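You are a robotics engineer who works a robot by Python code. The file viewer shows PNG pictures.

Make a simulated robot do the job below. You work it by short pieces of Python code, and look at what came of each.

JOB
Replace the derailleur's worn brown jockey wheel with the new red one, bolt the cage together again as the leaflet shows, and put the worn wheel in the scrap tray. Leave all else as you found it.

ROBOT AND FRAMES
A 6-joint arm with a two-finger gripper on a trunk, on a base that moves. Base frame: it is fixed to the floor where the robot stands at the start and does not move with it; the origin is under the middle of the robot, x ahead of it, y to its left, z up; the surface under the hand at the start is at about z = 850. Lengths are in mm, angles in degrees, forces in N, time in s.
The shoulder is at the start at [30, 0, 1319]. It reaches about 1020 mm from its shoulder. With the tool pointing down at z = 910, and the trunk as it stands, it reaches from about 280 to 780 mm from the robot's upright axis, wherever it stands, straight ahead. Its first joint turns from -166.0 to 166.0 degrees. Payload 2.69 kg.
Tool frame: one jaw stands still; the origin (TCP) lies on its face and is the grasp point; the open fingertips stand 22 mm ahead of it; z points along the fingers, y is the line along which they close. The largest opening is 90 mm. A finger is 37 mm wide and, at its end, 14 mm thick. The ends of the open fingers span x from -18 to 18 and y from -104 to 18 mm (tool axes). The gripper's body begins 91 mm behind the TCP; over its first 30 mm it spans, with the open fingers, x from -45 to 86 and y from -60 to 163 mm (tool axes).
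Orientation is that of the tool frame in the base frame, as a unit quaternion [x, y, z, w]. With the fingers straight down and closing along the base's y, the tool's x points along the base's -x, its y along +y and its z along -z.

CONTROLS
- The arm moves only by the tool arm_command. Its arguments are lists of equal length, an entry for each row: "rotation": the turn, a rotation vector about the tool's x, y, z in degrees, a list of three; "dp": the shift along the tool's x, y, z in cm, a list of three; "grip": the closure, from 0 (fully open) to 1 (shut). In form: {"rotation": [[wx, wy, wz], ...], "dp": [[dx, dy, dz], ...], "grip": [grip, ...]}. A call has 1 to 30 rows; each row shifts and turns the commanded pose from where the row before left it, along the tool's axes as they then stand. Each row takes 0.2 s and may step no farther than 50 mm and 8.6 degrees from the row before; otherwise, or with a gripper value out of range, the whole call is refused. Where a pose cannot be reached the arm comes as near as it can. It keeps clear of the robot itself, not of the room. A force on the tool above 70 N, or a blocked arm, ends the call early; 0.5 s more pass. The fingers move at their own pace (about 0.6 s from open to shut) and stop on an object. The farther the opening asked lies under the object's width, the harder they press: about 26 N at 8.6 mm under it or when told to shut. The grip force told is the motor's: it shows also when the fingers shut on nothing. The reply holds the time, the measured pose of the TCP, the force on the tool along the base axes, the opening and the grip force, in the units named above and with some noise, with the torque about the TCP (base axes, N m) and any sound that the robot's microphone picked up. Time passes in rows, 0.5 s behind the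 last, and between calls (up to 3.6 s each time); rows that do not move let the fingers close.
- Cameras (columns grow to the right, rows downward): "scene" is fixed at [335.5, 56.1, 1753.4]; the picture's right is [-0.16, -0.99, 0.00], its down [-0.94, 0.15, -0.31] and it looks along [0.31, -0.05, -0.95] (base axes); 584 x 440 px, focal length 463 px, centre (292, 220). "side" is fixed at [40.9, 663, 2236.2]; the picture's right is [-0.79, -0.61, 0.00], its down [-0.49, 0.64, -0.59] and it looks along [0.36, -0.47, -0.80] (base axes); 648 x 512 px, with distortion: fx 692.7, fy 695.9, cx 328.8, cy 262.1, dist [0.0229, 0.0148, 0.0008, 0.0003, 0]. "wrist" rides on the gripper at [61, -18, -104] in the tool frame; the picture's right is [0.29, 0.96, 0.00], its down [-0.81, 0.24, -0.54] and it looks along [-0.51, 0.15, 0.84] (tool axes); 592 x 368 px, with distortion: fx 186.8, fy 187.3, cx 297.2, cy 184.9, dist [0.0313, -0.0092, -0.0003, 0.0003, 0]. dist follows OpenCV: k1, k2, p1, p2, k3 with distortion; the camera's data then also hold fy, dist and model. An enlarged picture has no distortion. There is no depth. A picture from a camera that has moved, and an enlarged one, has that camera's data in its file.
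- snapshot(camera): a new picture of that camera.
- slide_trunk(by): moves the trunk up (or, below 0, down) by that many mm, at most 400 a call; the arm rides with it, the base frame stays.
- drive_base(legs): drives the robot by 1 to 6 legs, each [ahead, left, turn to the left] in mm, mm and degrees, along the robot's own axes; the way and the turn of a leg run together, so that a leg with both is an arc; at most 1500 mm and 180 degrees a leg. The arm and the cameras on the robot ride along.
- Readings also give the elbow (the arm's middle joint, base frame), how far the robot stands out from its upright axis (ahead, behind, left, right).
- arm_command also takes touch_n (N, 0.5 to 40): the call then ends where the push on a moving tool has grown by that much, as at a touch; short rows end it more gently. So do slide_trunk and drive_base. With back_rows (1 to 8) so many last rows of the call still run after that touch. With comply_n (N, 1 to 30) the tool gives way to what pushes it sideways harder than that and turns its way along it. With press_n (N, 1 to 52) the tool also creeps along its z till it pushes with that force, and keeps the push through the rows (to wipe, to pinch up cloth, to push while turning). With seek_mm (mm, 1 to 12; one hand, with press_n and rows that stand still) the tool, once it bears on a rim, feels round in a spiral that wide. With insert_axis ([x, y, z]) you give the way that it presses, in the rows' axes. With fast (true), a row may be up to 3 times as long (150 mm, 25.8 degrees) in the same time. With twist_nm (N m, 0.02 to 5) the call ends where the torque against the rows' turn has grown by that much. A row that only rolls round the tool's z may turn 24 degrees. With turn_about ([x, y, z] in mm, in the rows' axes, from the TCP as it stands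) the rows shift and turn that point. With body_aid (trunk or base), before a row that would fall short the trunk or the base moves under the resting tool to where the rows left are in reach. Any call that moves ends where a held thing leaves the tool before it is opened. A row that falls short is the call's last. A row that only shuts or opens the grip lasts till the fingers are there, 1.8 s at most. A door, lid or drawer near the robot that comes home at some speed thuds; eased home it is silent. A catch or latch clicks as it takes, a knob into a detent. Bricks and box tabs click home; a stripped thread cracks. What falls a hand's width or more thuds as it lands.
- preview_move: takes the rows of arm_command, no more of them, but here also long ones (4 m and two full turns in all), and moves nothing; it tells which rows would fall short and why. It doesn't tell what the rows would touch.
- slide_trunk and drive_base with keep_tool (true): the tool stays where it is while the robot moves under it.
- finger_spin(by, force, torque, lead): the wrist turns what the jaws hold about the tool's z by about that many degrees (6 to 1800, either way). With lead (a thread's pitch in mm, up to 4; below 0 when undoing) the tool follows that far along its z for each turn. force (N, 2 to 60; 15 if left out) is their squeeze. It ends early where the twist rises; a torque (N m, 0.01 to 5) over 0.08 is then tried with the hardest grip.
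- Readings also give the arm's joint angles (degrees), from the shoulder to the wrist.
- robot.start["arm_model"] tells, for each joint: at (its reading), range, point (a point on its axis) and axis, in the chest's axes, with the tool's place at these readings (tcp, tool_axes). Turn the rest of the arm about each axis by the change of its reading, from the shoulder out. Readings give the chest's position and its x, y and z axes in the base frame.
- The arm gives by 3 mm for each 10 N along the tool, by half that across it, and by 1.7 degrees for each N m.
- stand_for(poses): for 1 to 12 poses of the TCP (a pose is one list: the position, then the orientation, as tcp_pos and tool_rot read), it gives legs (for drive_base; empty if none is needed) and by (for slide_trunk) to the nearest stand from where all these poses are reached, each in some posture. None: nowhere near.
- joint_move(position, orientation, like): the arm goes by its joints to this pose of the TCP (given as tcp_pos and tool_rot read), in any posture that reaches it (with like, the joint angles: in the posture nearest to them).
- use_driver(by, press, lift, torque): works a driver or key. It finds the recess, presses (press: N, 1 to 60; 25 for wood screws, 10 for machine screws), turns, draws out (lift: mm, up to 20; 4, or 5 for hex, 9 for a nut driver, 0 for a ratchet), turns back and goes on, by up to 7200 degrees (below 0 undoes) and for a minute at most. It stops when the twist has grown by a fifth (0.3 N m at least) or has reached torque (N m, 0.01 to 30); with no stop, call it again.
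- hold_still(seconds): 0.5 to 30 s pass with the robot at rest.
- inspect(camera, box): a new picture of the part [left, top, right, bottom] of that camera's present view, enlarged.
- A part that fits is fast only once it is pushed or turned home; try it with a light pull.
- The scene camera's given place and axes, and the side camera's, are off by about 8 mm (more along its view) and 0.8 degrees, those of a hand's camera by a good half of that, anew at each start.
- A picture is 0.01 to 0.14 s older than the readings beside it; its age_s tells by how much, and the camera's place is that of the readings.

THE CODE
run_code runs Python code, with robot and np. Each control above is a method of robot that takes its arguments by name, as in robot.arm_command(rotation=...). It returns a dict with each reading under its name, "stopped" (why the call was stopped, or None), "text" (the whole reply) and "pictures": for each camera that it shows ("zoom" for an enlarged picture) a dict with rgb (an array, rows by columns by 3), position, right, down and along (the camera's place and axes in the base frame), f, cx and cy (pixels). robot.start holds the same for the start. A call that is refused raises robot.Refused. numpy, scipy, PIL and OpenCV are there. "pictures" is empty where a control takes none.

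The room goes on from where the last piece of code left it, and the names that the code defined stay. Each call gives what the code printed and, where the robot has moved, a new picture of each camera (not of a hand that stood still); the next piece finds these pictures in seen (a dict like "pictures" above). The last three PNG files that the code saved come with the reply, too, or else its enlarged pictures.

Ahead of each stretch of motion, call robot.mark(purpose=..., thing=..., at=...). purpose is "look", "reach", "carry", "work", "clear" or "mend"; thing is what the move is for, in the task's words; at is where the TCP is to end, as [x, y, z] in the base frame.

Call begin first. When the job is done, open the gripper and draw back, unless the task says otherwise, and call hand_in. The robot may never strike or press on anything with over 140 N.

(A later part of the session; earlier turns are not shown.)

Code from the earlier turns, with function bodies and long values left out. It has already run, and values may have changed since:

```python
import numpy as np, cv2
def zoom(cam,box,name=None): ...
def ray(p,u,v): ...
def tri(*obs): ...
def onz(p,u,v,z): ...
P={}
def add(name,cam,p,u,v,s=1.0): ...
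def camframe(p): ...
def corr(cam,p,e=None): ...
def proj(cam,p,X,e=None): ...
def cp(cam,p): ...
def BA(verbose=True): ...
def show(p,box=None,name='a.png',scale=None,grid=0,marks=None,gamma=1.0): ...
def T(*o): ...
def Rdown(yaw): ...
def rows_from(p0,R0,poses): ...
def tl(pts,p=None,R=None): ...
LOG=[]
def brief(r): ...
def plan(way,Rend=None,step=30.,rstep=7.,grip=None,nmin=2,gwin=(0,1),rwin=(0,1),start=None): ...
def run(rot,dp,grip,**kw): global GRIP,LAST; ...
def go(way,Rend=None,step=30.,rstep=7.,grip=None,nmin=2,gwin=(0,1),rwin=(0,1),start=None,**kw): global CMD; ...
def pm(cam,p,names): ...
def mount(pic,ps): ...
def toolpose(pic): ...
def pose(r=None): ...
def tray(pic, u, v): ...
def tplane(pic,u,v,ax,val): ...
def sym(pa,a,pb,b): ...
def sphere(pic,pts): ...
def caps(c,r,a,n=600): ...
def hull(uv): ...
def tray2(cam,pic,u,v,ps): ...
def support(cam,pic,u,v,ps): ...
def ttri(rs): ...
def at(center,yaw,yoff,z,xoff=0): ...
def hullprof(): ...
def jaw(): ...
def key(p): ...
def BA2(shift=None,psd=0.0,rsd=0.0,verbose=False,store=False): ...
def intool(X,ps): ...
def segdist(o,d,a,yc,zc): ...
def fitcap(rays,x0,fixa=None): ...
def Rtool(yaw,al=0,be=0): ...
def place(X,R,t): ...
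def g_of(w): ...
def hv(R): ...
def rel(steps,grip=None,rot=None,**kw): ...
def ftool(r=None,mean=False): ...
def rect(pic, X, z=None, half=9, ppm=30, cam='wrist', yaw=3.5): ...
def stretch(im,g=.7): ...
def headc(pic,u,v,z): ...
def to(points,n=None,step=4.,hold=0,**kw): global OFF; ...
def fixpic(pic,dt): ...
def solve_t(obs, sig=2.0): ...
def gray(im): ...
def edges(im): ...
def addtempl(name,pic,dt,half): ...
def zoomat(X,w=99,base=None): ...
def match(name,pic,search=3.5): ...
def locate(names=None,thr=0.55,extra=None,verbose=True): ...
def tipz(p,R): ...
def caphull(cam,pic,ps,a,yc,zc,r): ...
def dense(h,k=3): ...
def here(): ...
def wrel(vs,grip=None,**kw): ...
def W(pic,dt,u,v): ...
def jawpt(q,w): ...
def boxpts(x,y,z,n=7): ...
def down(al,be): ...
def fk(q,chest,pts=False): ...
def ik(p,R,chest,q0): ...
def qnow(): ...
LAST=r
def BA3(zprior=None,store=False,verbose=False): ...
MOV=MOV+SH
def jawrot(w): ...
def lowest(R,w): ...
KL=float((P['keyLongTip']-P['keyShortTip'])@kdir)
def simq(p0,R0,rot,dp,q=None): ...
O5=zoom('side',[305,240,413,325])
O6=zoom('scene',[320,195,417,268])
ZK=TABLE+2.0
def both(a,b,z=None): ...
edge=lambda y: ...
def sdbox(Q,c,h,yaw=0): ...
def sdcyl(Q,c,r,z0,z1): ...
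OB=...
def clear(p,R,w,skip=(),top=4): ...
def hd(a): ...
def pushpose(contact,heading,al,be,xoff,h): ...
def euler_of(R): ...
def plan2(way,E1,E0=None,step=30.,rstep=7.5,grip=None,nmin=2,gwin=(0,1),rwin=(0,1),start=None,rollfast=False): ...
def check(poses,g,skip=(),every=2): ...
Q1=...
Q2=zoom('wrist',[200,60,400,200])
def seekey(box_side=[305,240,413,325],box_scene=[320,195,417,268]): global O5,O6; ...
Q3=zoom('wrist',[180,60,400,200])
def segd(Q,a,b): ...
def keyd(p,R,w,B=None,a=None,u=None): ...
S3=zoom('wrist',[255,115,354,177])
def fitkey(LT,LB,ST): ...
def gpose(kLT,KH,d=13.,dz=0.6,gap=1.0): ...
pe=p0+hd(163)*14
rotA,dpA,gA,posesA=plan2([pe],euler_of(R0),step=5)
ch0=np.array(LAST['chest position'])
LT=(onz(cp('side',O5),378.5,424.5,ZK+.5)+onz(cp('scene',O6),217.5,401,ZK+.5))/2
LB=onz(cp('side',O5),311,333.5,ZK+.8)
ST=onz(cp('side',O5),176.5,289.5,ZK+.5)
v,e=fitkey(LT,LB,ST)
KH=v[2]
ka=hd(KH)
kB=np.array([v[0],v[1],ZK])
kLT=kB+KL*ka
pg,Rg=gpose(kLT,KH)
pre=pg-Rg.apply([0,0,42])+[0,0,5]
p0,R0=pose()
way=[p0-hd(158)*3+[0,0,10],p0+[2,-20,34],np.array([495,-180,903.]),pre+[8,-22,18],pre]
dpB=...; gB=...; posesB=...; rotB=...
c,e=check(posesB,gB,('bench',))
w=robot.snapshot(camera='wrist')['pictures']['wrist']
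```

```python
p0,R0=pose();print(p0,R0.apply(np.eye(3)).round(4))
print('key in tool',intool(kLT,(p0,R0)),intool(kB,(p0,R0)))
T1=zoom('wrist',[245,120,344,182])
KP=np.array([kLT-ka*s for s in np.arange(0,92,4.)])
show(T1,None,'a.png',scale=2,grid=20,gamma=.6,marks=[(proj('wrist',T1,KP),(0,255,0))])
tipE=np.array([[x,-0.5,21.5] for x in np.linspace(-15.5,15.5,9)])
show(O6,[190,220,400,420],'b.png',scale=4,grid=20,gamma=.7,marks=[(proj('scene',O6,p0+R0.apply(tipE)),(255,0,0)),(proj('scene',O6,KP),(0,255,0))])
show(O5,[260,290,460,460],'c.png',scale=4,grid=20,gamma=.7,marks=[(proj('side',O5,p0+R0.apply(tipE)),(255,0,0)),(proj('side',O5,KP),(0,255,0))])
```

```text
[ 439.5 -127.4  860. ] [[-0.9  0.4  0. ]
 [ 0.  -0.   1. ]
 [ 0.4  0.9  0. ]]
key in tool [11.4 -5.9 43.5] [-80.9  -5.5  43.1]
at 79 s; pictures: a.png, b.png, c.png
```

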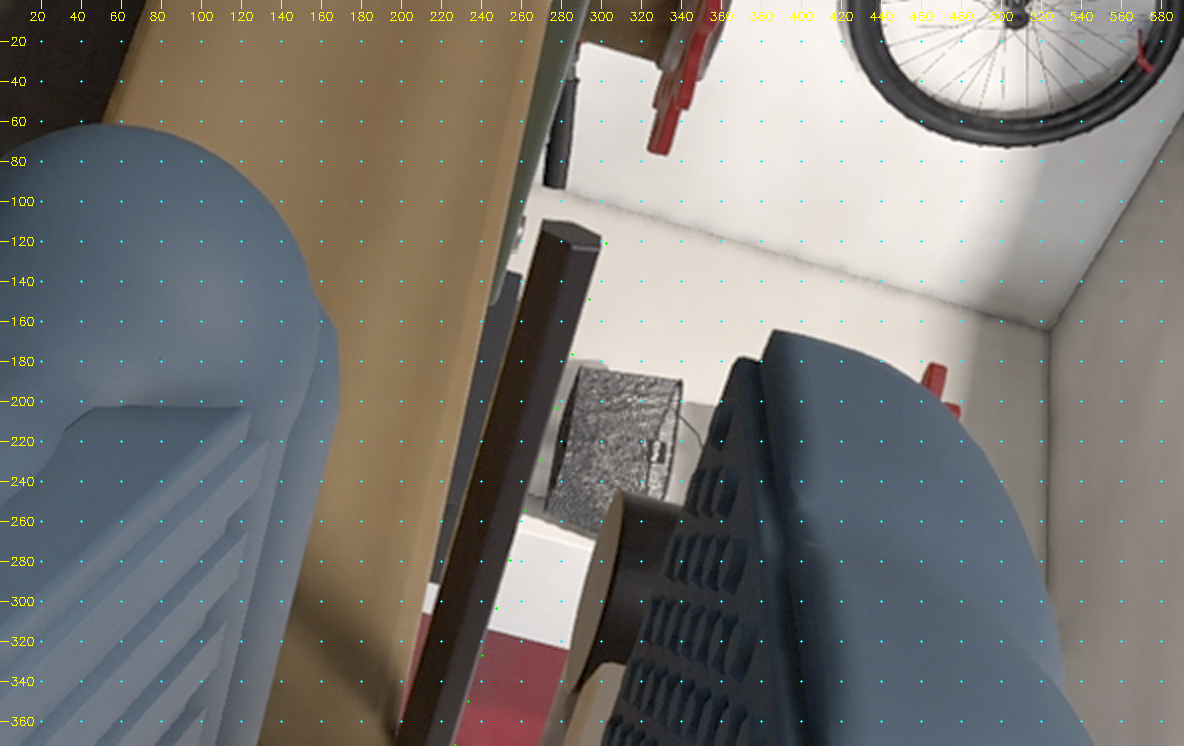

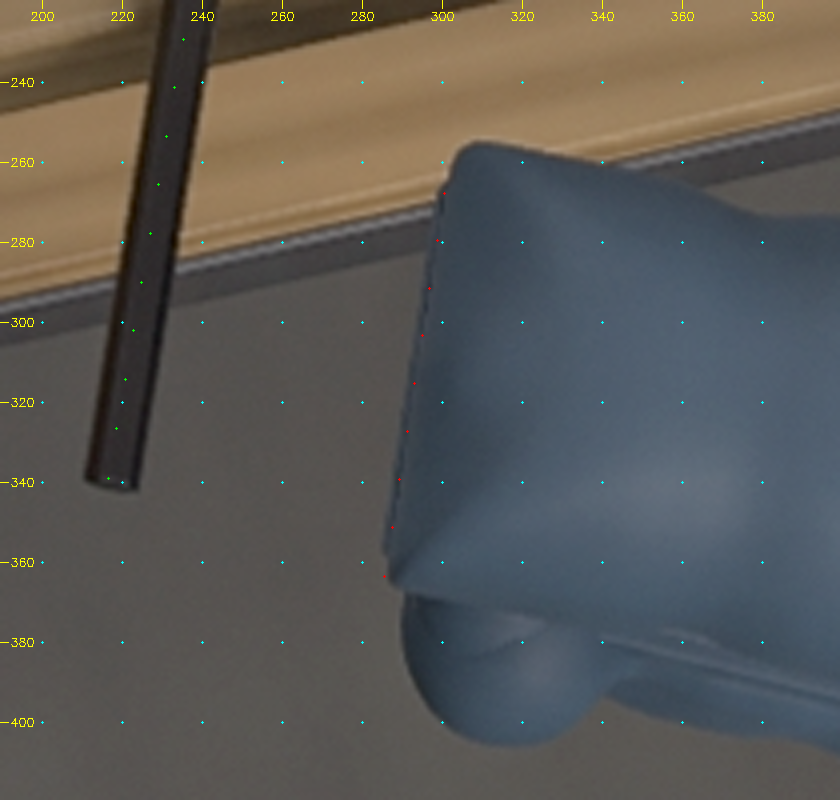

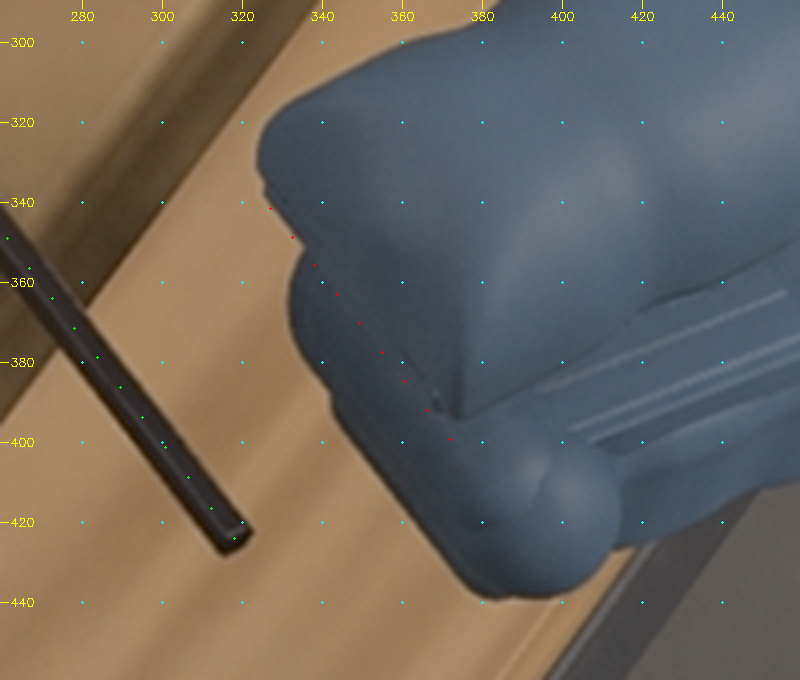

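```python
def tz(pic,u,v,z):
    o,d=tray(pic,u,v);return o+d*(z-o[2])/d[2]
def ty(pic,u,v,y):
    o,d=tray(pic,u,v);return o+d*(y-o[1])/d[1]
a=tz(T1,285.5,117,43.5);b=tz(T1,217.5,360,43.3);print(a,b)
d=np.array([a[0]-13,a[1]+4.6,43.5-0.6]);print(d)
pe=p0+R0.apply(d)
rot,dp,g,last=plan([p0+R0.apply([d[0]*.7,d[1]*.5,d[2]*.5]),pe],None,step=7,grip=g_of(14),gwin=(0,.6))
print(len(rot))
robot.mark(purpose='mend',thing='hex key',at=pe.tolist())
r=run(rot,dp,g,touch_n=5)
seekey([335,255,443,340],[320,240,417,313])
p0,R0=pose();print(p0,R0.apply(np.eye(3)).round(4).tolist())
print('key in tool',intool(kLT,(p0,R0)),intool(kB,(p0,R0)))
T2=zoom('wrist',[245,125,344,187])
show(T2,None,'a.png',scale=2,grid=20,gamma=.6,marks=[(proj('wrist',T2,KP),(0,255,0))])
show(O6,[120,20,360,400],'b.png',scale=2,grid=20,gamma=.7,marks=[(proj('scene',O6,p0+R0.apply(tipE)),(255,0,0)),(proj('scene',O6,KP),(0,255,0))])
show(O5,[180,250,420,490],'c.png',scale=4,grid=20,gamma=.7,marks=[(proj('side',O5,p0+R0.apply(tipE)),(255,0,0)),(proj('side',O5,KP),(0,255,0))])
```

```text
[11.3 -8.2 43.5] [-26.9  -7.6  43.3]
[-1.7 -3.6 42.9]
9
t 81.7 tcp [457.9, -87.6, 857.7] yaw 142.8 lean [20.71, 53.42] F [-0.1, 0.7, 0.3] M [-0.01, 0.02, -0.02] w 13.3 gf 0.1 j7 -102.9 stop: None
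    ["joints allow a turn about the tool's z of: [270.0, -70.0]"]
[456.9 -88.1 857. ] [[-0.9331, 0.3596, -0.0001], [-0.0019, -0.0045, 1.0], [0.3596, 0.9331, 0.0049]]
key in tool [13.4 -2.8  0.7] [-78.9  -2.8   0.1]
at 82 s; pictures: scene, wrist, side, a.png, b.png, c.png
```

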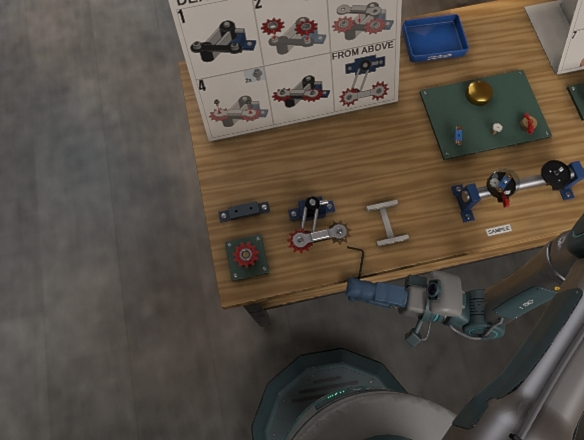

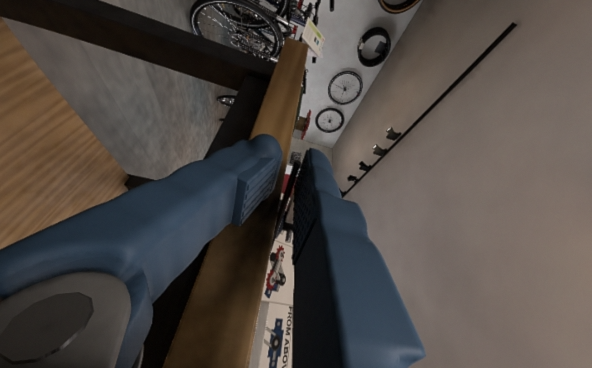

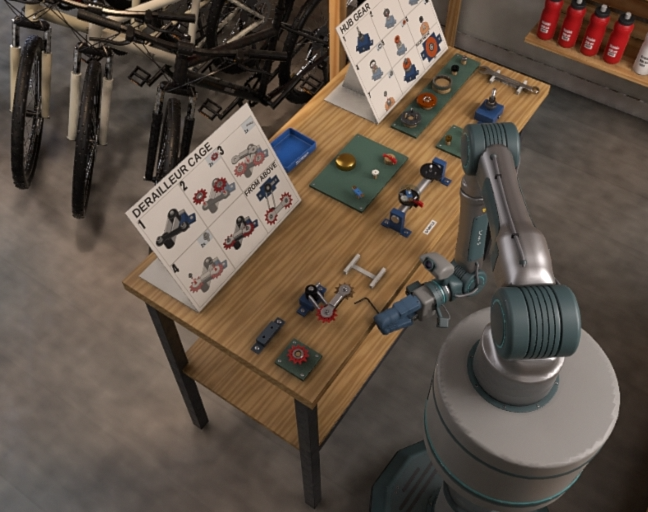

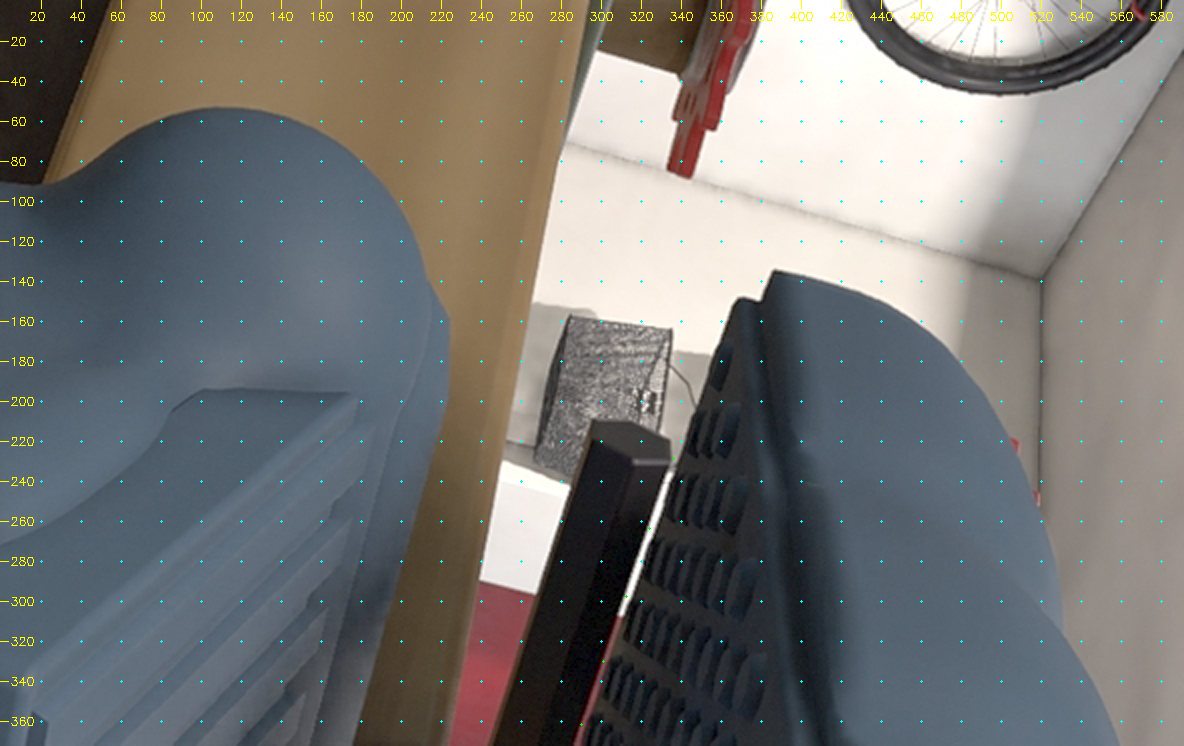

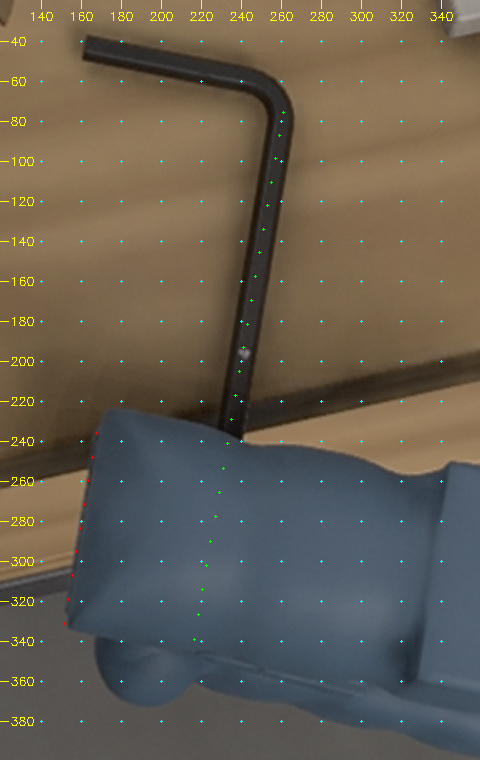

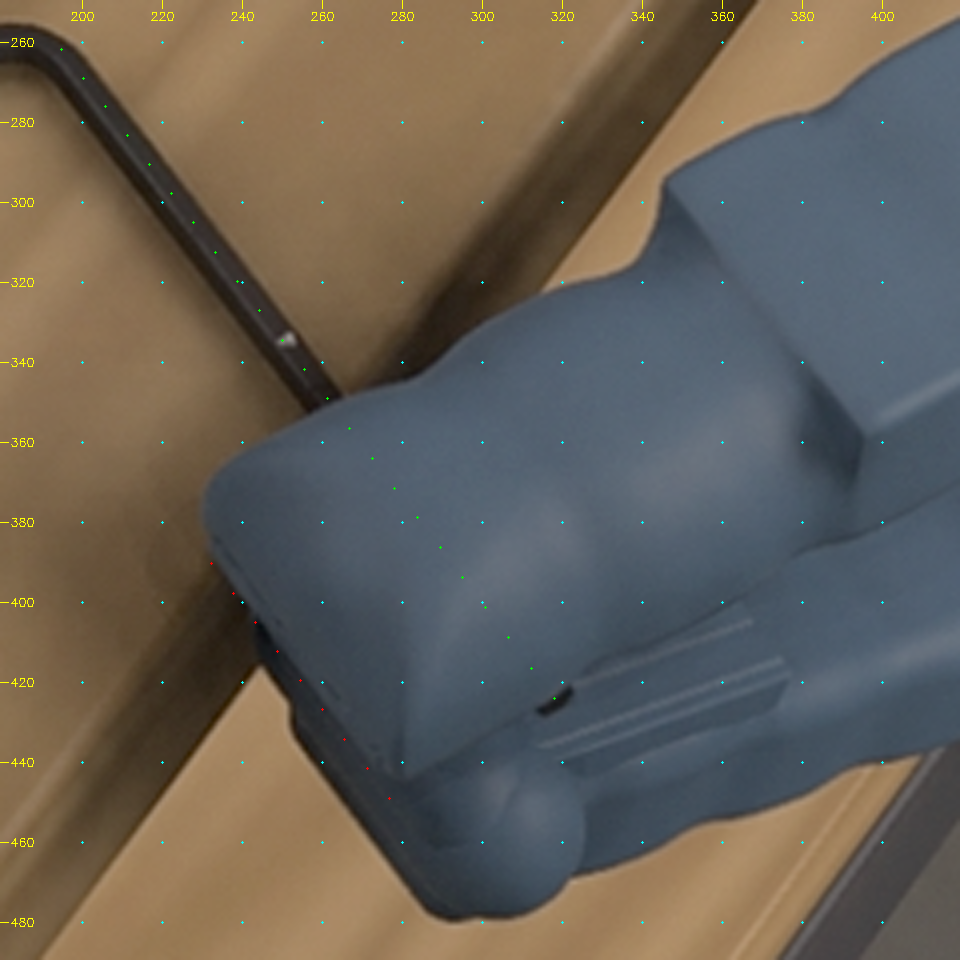

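```python
a=tz(T2,314.5,221,0.6);print(a)
dy=a[1]+3.5
robot.mark(purpose='mend',thing='hex key',at=(p0+[0,0,dy]).tolist())
r=rel([[0,dy/2,0],[0,dy/2,0],[0,0,0],[0,0,0],[0,0,0],[0,0,0]],grip=[g_of(10),g_of(6.8),g_of(3.5),1.,1.,1.])
seekey([335,255,443,340],[320,240,417,313])
p0,R0=pose()
T3=zoom('wrist',[245,125,344,187])
show(T3,None,'a.png',scale=2,grid=20,gamma=.6)
show(O6,[120,20,360,400],'b.png',scale=2,grid=20,gamma=.7,marks=[(proj('scene',O6,p0+R0.apply(tipE)),(255,0,0)),(proj('scene',O6,KP),(0,255,0))])
show(O5,[100,250,420,490],'c.png',scale=3,grid=20,gamma=.7,marks=[(proj('side',O5,p0+R0.apply(tipE)),(255,0,0)),(proj('side',O5,KP),(0,255,0))])
```

```text
[13.6 -5.1  0.6]
t 83.5 tcp [457.8, -87.8, 855.7] yaw -100.6 lean [20.64, 53.45] F [0.5, 0.2, -0.6] M [0.04, -0.01, 0.01] w 0.0 gf 20.5 j7 -102.7 stop: None
    ['mean force: [-0.17, -0.08, 0.15]', "joints allow a turn about the tool's z of: [270.0, -70.0]"]
at 83 s; pictures: scene, wrist, side, a.png, b.png, c.png
```

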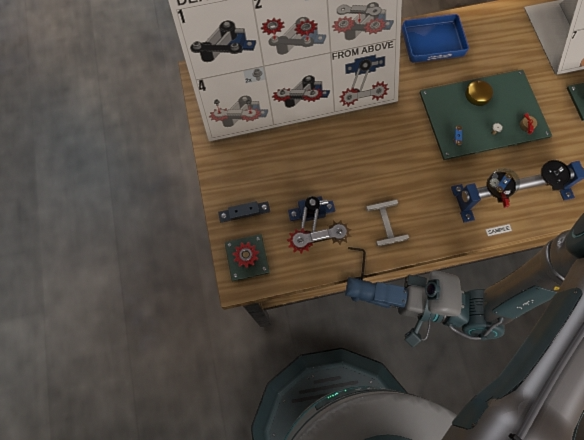

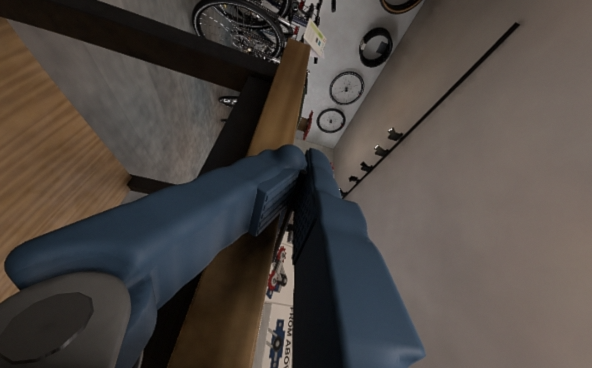

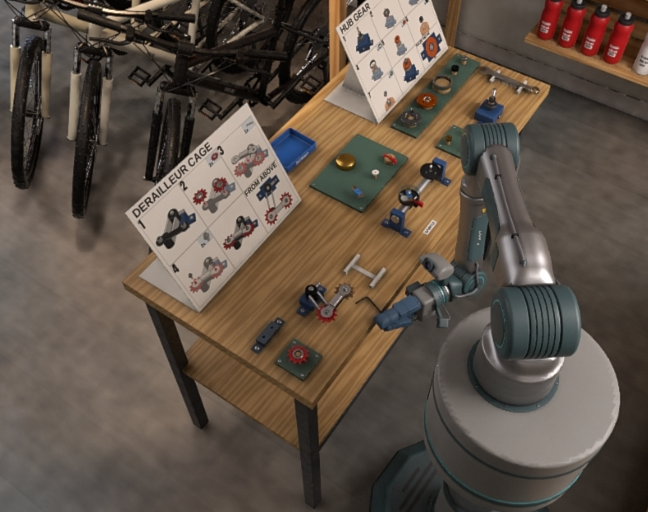

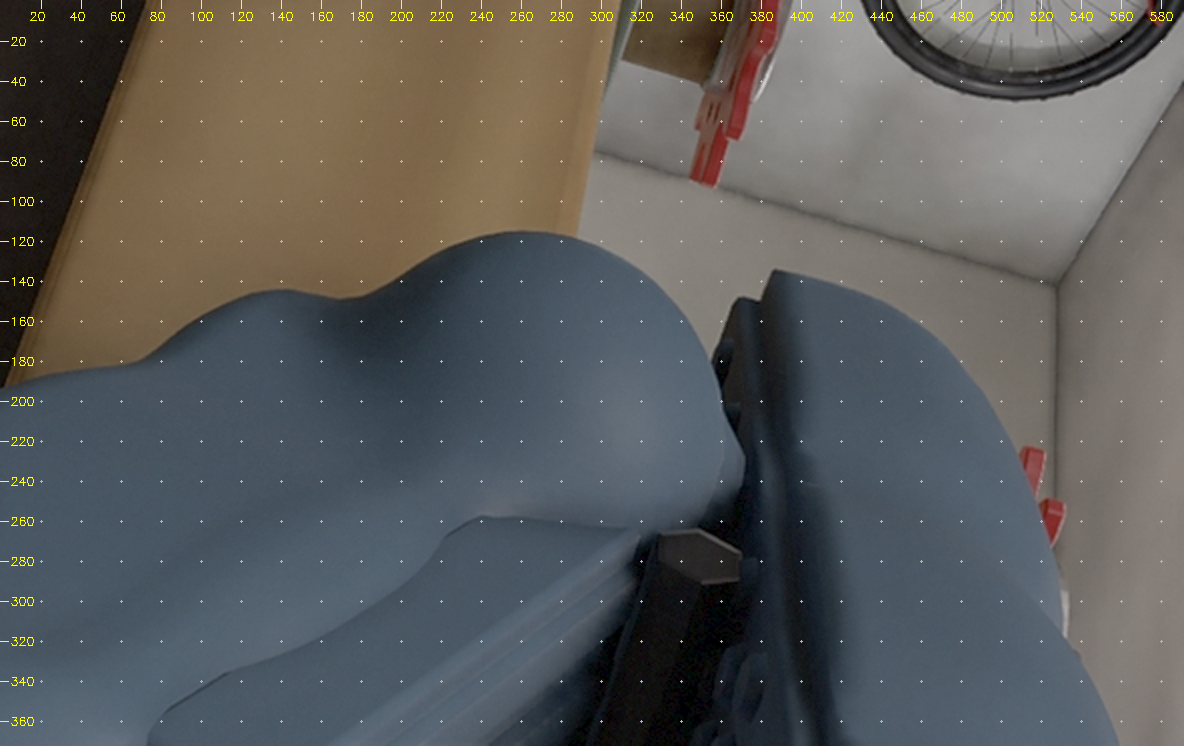

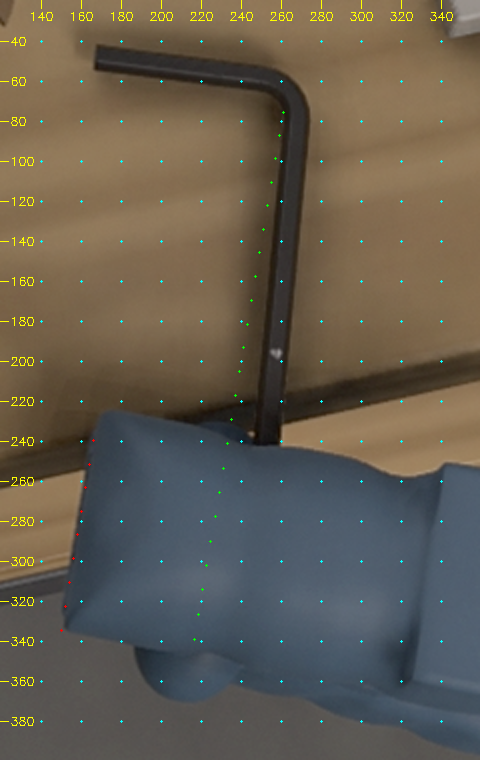

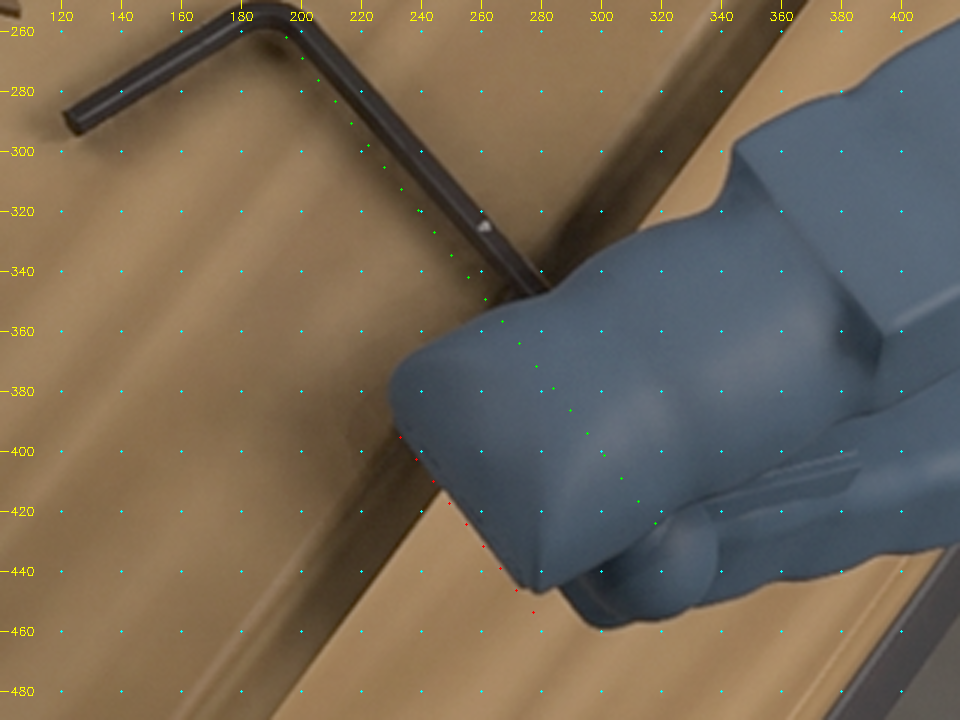

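```python
print(ty(T3,349.5,277,-2.5))
STa,e=both((124.5,290.5),(167.5,48));LBa,e2=both((261,325),(257.5,196));print(STa,e,LBa,e2)
print('tool',intool(STa-[0,0,2.2],(p0,R0)),intool(LBa-[0,0,2.2],(p0,R0)))
T4=zoom('wrist',[240,160,339,222]);show(T4,None,'a.png',scale=2,grid=20,gamma=.45)
T5=zoom('wrist',[230,200,329,262]);show(T5,None,'b.png',scale=2,grid=20,gamma=.5)
print([(l['time_s'],l['gripper_width'],l['grasp_force']) for l in LOG])
r=robot.hold_still(seconds=0.5);print(r['text'])
```

```text
[ 15.4  -2.5 -12.5]
[540.4 -86.2 855.3] [0.1, 0.1] [ 487.1 -104.5  857.9] [0.1, 0.1]
tool [-77.9  -1.2  31.6] [-34.7   1.2  -4.5]
[(4.5, 31.1, 0.1), (6.4, 13.0, 0.1), (9.2, 17.5, 0.1), (13.0, 17.5, 0.0), (14.5, 17.5, 0.2), (16.2, 17.5, 0.0), (18.3, 17.5, 0.1), (19.4, 17.5, 0.0), (21.7, 17.5, 0.1), (23.8, 17.5, 0.1), (25.9, 17.5, 0.1), (27.3, 17.5, 0.1), (29.7, 7.2, 0.0), (30.1, 7.2, 0.1), (32.5, 7.2, 0.1), (33.6, 7.2, 0.0), (35.0, 0.0, 18.2), (39.2, 16.0, 0.0), (44.3, 9.9, 0.0), (47.5, 9.9, 0.1), (49.6, 4.7, 23.9), (51.0, 4.7, 23.8), (53.7, 0.5, 4.7), (60.1, 0.5, 5.2), (61.3, 0.5, 4.8), (64.2, 0.5, 4.8), (65.7, 0.5, 5.4), (69.9, 0.5, 5.0), (71.8, 0.5, 5.4), (73.0, 0.5, 5.4), (79.4, 19.9, 0.0), (81.7, 13.3, 0.1), (83.5, 0.0, 20.5)]
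time_s: 84.0
tcp_pos: [457.8, -87.8, 855.7]
tool_rot: [0.13, 0.695, 0.695, 0.129]
wrist_force: [0.0, 0.7, -0.1]
mean force: [-0.07, 0.43, 0.06]
moment: [-0.04, 0.01, -0.01]
gripper_width: 0.0
grasp_force: 20.4
joint angles: [49.5, 83.2, 0.0, 111.1, 62.4, 83.1, -102.7]
elbow: [405.1, -348.6, 1229.6]
trunk travel left (down, up): [-289.0, 251.0]
robot x, y, heading: [111.1, -41.2, 0.2]
stands out: [377.0, 270.0, 270.0, 393.0]
chest position: [113.8, -41.4, 1219.9]
chest axes: [[1.0, 0.0, -0.0023], [0.0, 1.0, 0.002], [0.0023, -0.002, 1.0]]
at 84 s; pictures: scene, wrist, side, a.png, b.png
```

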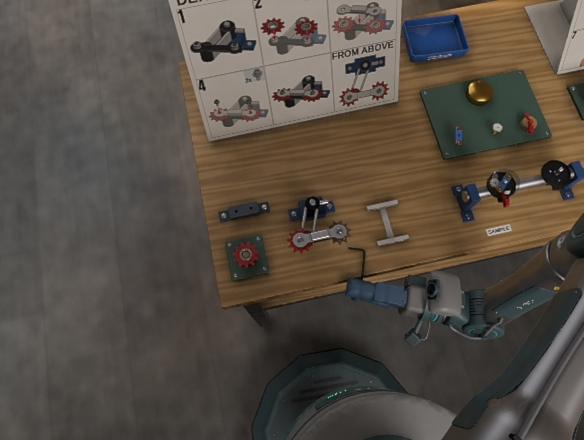

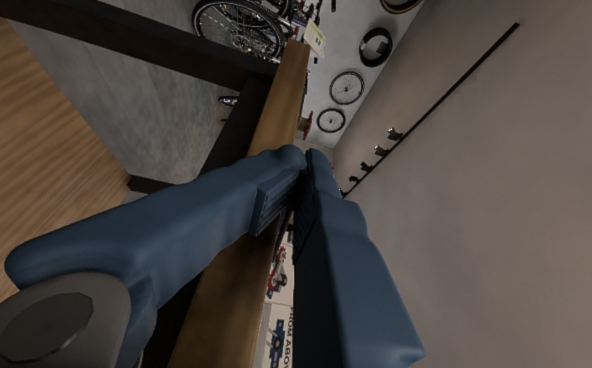

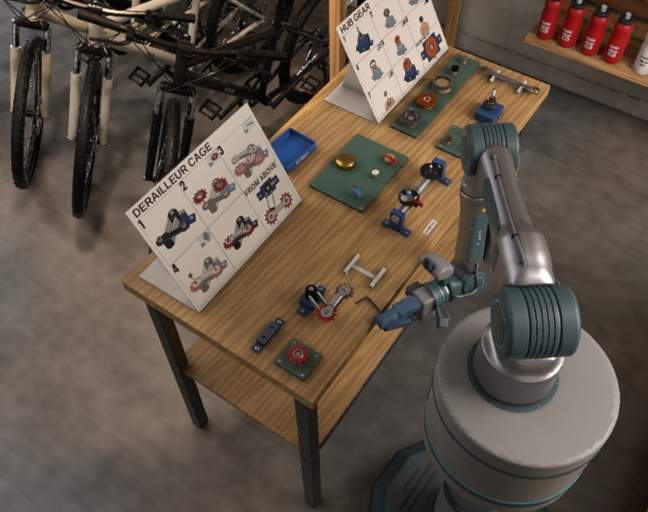

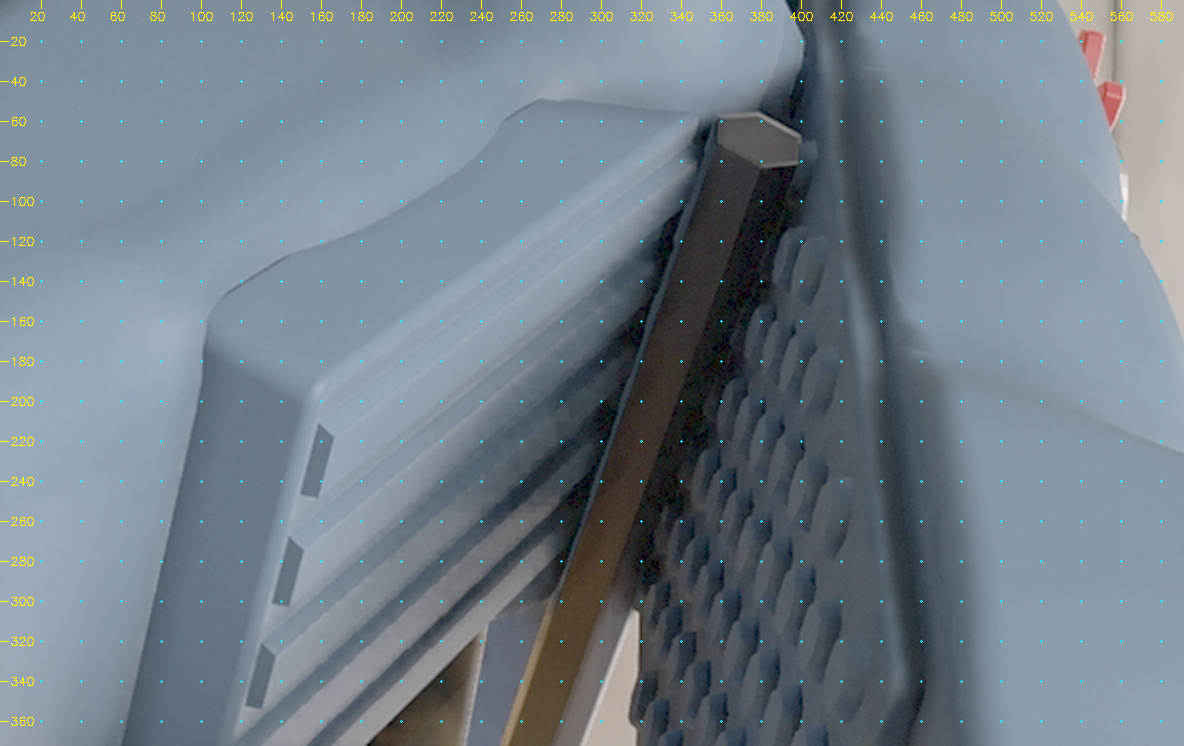

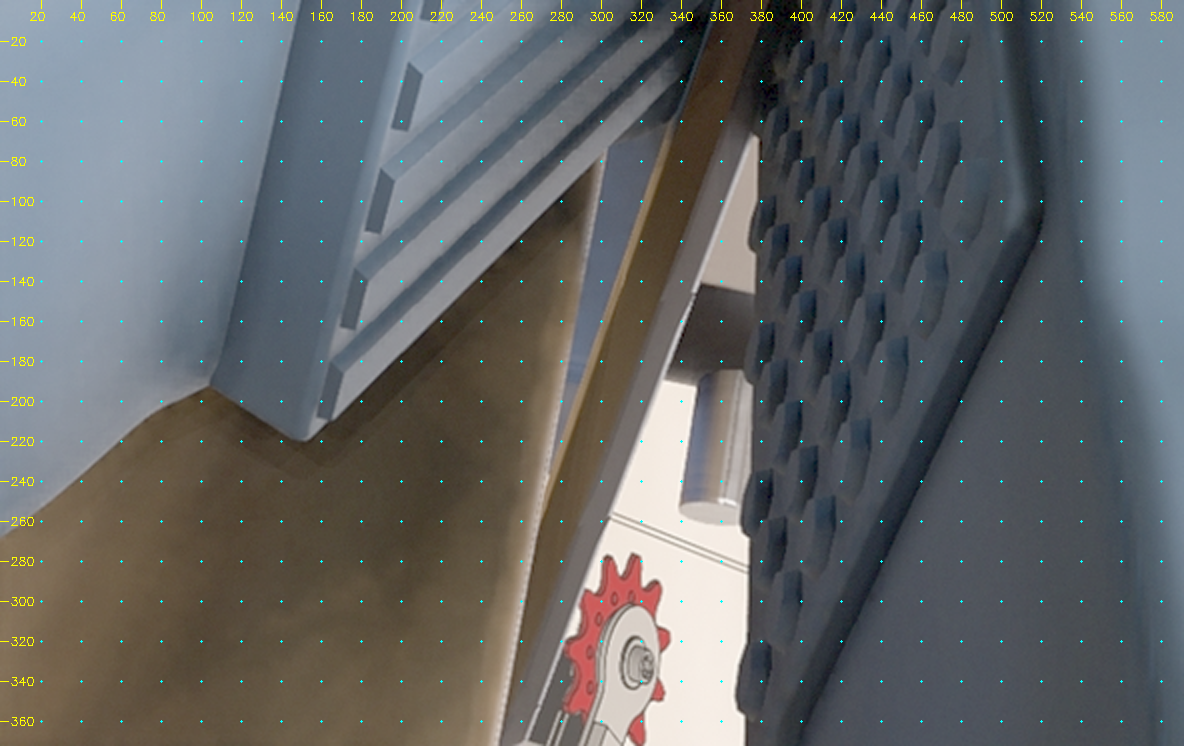

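```python
T6=zoom('wrist',[255,115,354,177])
im=np.vstack([S3['rgb'],T6['rgb']]);show({'rgb':im},None,'a.png',scale=2,grid=20,gamma=.6)
print(Q3['rgb'].shape,Q3['f'],Q3['cx'],Q3['cy'],Q2['f'],Q1['f'])
wn=robot.snapshot(camera='wrist')['pictures']['wrist']
for nm in ['K1','K2','K3','M1','M2','N1','J1','J2','J3','H1','G1','O7','O8']:
    q=globals()[nm];print(nm,q['rgb'].shape,round(q['f']),round(q['cx']),round(q['cy']),np.round(q['position']))
```

```text
(373, 592, 3) 504.9 315.0 332.5 504.9 504.9
K1 (373, 592, 3) 502 328 120 [ 634. -221.  974.]
K2 (373, 592, 3) 502 328 120 [ 635. -223.  974.]
K3 (373, 592, 3) 391 301 145 [ 636. -221.  999.]
M1 (373, 592, 3) 1119 252 448 [ 636. -221.  999.]
M2 (373, 592, 3) 1120 312 -236 [ 636. -221.  999.]
N1 (373, 592, 3) 1119 252 448 [ 640. -180. 1108.]
J1 (373, 592, 3) 641 388 0 [ 628. -230. 1083.]
J2 (373, 592, 3) 939 -359 -99 [ 628. -230. 1083.]
J3 (373, 592, 3) 1145 -585 -597 [ 628. -230. 1083.]
H1 (373, 592, 3) 1119 342 239 [ 623. -130. 1028.]
G1 (373, 592, 3) 1122 491 389 [ 609. -126. 1042.]
O7 (440, 584, 3) 2787 -169 -150 [ 336.   56. 1753.]
O8 (513, 648, 3) 4160 -38 -104 [  41.  663. 2236.]
at 84 s; pictures: a.png
```

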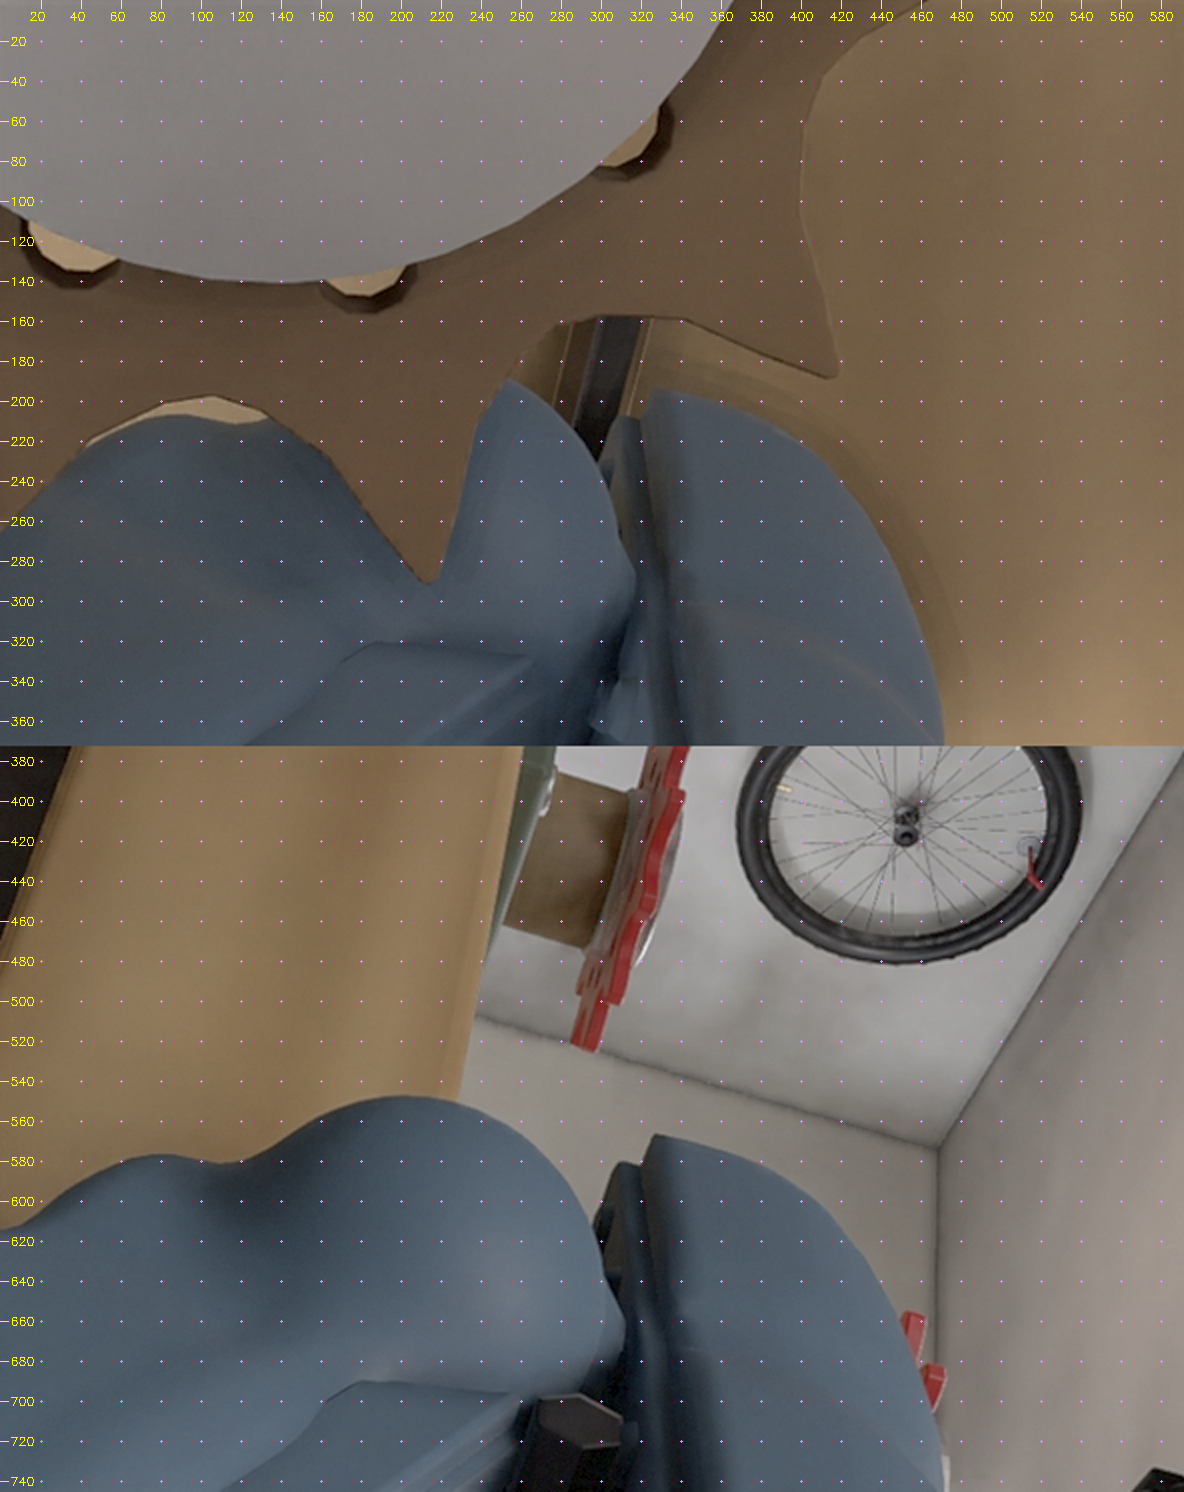

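```python
def online(pic,u,v,z0,sl):
    # point of the ray on the plane z=z0+sl*x
    o,d=tray(pic,u,v);t=(z0+sl*o[0]-o[2])/(d[2]-sl*d[0]);return o+t*d
O6b=zoom('scene',[335,240,400,305]);show(O6b,None,'a.png',scale=2,grid=20,gamma=.6)
print(O6b['rgb'].shape)
for pic,u,v in [(T4,378,69),(T4,356,140),(T4,337,200),(T4,304,290),(T4,272,360),(T5,322,180),(T5,281,290)]:
    print(online(pic,u,v,-6.4,-0.058))
print('pad corners')
N=jawpt(MOV,0.6);print(len(N))
import itertools
m=N[(np.abs(N[:,0])<16)&(N[:,1]>-22)];m=m[np.argsort(m[:,2])];print(np.unique(m[:,1:].round(1),axis=0)[-60:].tolist())
```

```text
(440, 584, 3)
[12.5 -1.5 -7.1]
[ 4.3 -1.1 -6.7]
[-3.3 -0.8 -6.2]
[-16.   -0.6  -5.5]
[-27.3  -1.2  -4.8]
[-37.    0.1  -4.3]
[-58.9   0.3  -3. ]
pad corners
3847
[[-3.3, -0.7], [-3.3, 0.3], [-3.3, 0.4], [-3.3, 0.7], [-3.3, 1.2], [-3.3, 1.3], [-3.3, 1.9], [-3.3, 2.1], [-3.3, 2.6], [-3.2, -2.5], [-3.2, -2.2], [-3.2, -2.0], [-3.2, -1.9], [-3.2, -1.8], [-3.2, -1.4], [-3.2, 0.0], [-3.2, 0.5], [-3.2, 1.3], [-3.2, 1.6], [-3.2, 2.3], [-3.1, -1.7], [-3.1, -1.0], [-3.1, -0.8], [-3.1, -0.6], [-3.1, -0.4], [-3.1, -0.0], [-3.1, 0.2], [-3.1, 0.3], [-3.1, 1.8], [-3.0, -1.5], [-3.0, -1.3], [-3.0, -1.2], [-3.0, -0.8], [-3.0, -0.3], [-3.0, -0.2], [-3.0, 0.7], [-3.0, 0.9], [-3.0, 1.0], [-3.0, 1.2], [-3.0, 1.3], [-3.0, 1.4], [-2.9, -5.5], [-2.9, -0.3], [-2.9, 0.0], [-2.9, 0.1], [-2.9, 0.3], [-2.9, 0.5], [-2.8, -4.2], [-2.7, -2.8], [-2.5, -1.5], [-2.4, -0.2], [-2.3, 1.2], [-2.2, 2.5], [-1.7, -5.6], [-1.6, -4.2], [-1.5, -2.9], [-1.4, -1.6], [-1.3, -0.3], [-1.2, 1.1], [-1.1, 2.4]]
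at 84 s; pictures: a.png
```

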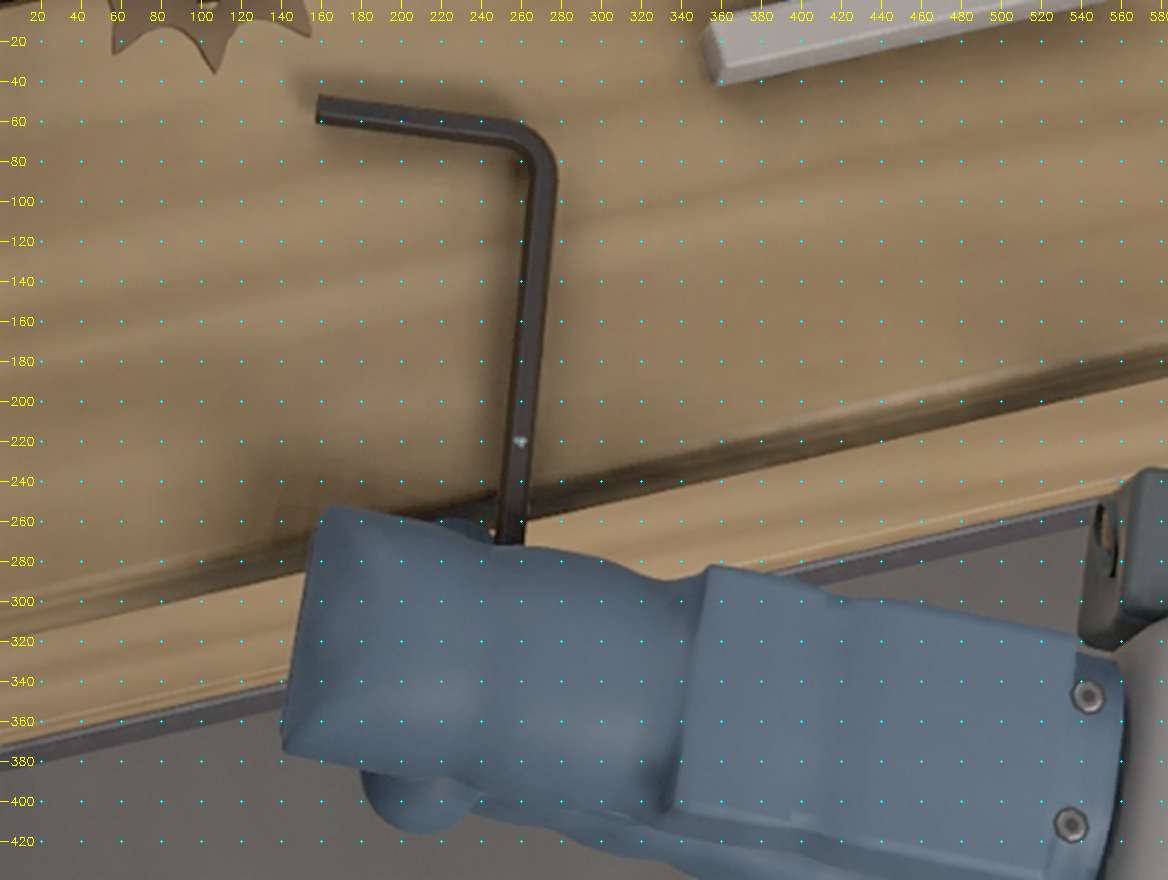

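```python
KT=np.array([-77.6,0.0,31.6]);KBt=np.array([-79.5,0.6,-1.8]);KLt=np.array([12.6,-1.5,-7.1])
def keypts(): return np.vstack([np.linspace(KLt,KBt,24),np.linspace(KBt,KT,10)])
def kclear(p,R,skip=()):
    Q=p+R.apply(keypts());return min((round(float(f(Q).min())-2.3,1),n) for n,f in OB.items() if n not in skip)
for be in (-3.3,3.3): print(be,Rtool(64,0,be).apply((KT-KBt)/33.5).round(3))
BE=-3.3 if abs(Rtool(0,0,-3.3).apply(KT-KBt)[0])<abs(Rtool(0,0,3.3).apply(KT-KBt)[0]) else 3.3
Re=Rtool(64.3,0,BE);pe=place(P['boltR']+[0,0,9],Re,KT);print(pe)
p0,R0=pose();E0=np.array([KH-180+.3,90.2,0]);print((Rtool(*E0).inv()*R0).as_rotvec(degrees=True))
way=[p0+[1,-4,10],p0+[14,-18,32],np.array([500,-135,925.]),np.array([518,-143,960.]),pe+[0,0,2],pe]
rot,dp,g,poses=plan2(way,[64.3,0,BE],E0=E0,step=14,rstep=5.5,rwin=[(.3,.97),(.06,.8),(.5,.9)])
print([kclear(p,R) for p,R in poses]);print([clear(p,R,1,(),1)[0] for p,R in poses][::2])
print([(p+R.apply([-45,0,0])).round(0).tolist() for p,R in poses][::3])
Q,E=simq(p0,R0,rot,dp);print(len(rot),Q[::2].round(0),E.max())
```

```text
-3.3 [ 0. -0. -1.]
3.3 [-0.  -0.1 -1. ]
[ 525.4 -138.2  960.9]
[0.3 0.2 0.1]
[(1.5, 'bench'), (3.8, 'bench'), (6.2, 'bench'), (8.8, 'bench'), (10.0, 'bench'), (11.2, 'bench'), (12.3, 'bench'), (13.4, 'bench'), (14.6, 'bench'), (15.7, 'bench'), (16.8, 'bench'), (18.1, 'bench'), (19.3, 'bench'), (20.6, 'bench'), (21.9, 'bench'), (23.2, 'bench'), (24.6, 'bench'), (26.0, 'bench'), (24.4, 'wheelR'), (21.7, 'wheelR'), (18.9, 'wheelR'), (16.1, 'wheelR'), (13.2, 'wheelR'), (10.4, 'wheelR'), (7.3, 'wheelR'), (4.6, 'wheelR'), (2.0, 'wheelR'), (-0.2, 'wheelR'), (-2.0, 'wheelR'), (0.5, 'wheelR'), (4.2, 'discR'), (4.2, 'discR'), (6.5, 'discR'), (7.0, 'headR'), (6.8, 'headR'), (7.0, 'headR'), (7.5, 'headR'), (8.3, 'headR'),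 (8.7, 'headR'), (6.7, 'headR')]
[(4.8, 'mov', 'bench'), (4.5, 'mov', 'bench'), (4.2, 'mov', 'bench'), (4.4, 'mov', 'bench'), (6.2, 'mov', 'bench'), (10.1, 'mov', 'bench'), (15.9, 'mov', 'bench'), (22.4, 'mov', 'bench'), (29.2, 'mov', 'bench'), (36.2, 'mov', 'bench'), (42.1, 'fix', 'bench'), (44.1, 'fix', 'wheelR'), (44.3, 'fix', 'wheelR'), (45.3, 'fix', 'wheelR'), (47.4, 'fix', 'wheelR'), (50.0, 'fix', 'wheelR'), (52.5, 'fix', 'wheelR'), (53.6, 'fix', 'wheelR'), (51.6, 'fix', 'wheelR'), (48.9, 'fix', 'wheelR')]
[[498.0, -105.0, 857.0], [499.0, -108.0, 864.0], [502.0, -112.0, 872.0], [507.0, -117.0, 880.0], [514.0, -124.0, 889.0], [523.0, -123.0, 897.0], [531.0, -122.0, 906.0], [537.0, -121.0, 916.0], [541.0, -117.0, 926.0], [542.0, -113.0, 938.0], [542.0, -110.0, 951.0], [541.0, -106.0, 960.0], [543.0, -101.0, 964.0], [545.0, -98.0, 963.0]]
40 [[  50.   83.  111.   62.   84. -102.]
 [  50.   83.  111.   62.   84. -102.]
 [  50.   80.  113.   62.   81. -102.]
 [  50.   76.  116.   64.   76. -101.]
 [  49.   72.  119.   65.   70. -100.]
 [  48.   67.  122.   67.   65.  -99.]
 [  46.   62.  125.   69.   59.  -98.]
 [  42.   57.  125.   64.   54.  -92.]
 [  38.   53.  124.   57.   49.  -87.]
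 [  34.   50.  123.   49.   45.  -82.]
 [  30.   46.  123.   41.   40.  -78.]
 [  27.   43.  124.   34.   35.  -75.]
 [  23.   40.  126.   28.   29.  -73.]
 [  20.   37.  129.   21.   23.  -72.]
 [  18.   35.  132.   15.   17.  -71.]
 [  17.   33.  134.   11.   13.  -73.]
 [  17.   32.  133.   12.   14.  -80.]
 [  17.   32.  132.   12.   15.  -86.]
 [  17.   32.  132.   12.   17.  -90.]
 [  16.   32.  131.   11.   17.  -92.]] 8.871924169576132e-12
at 84 s; pictures: none, as the robot has not moved
```

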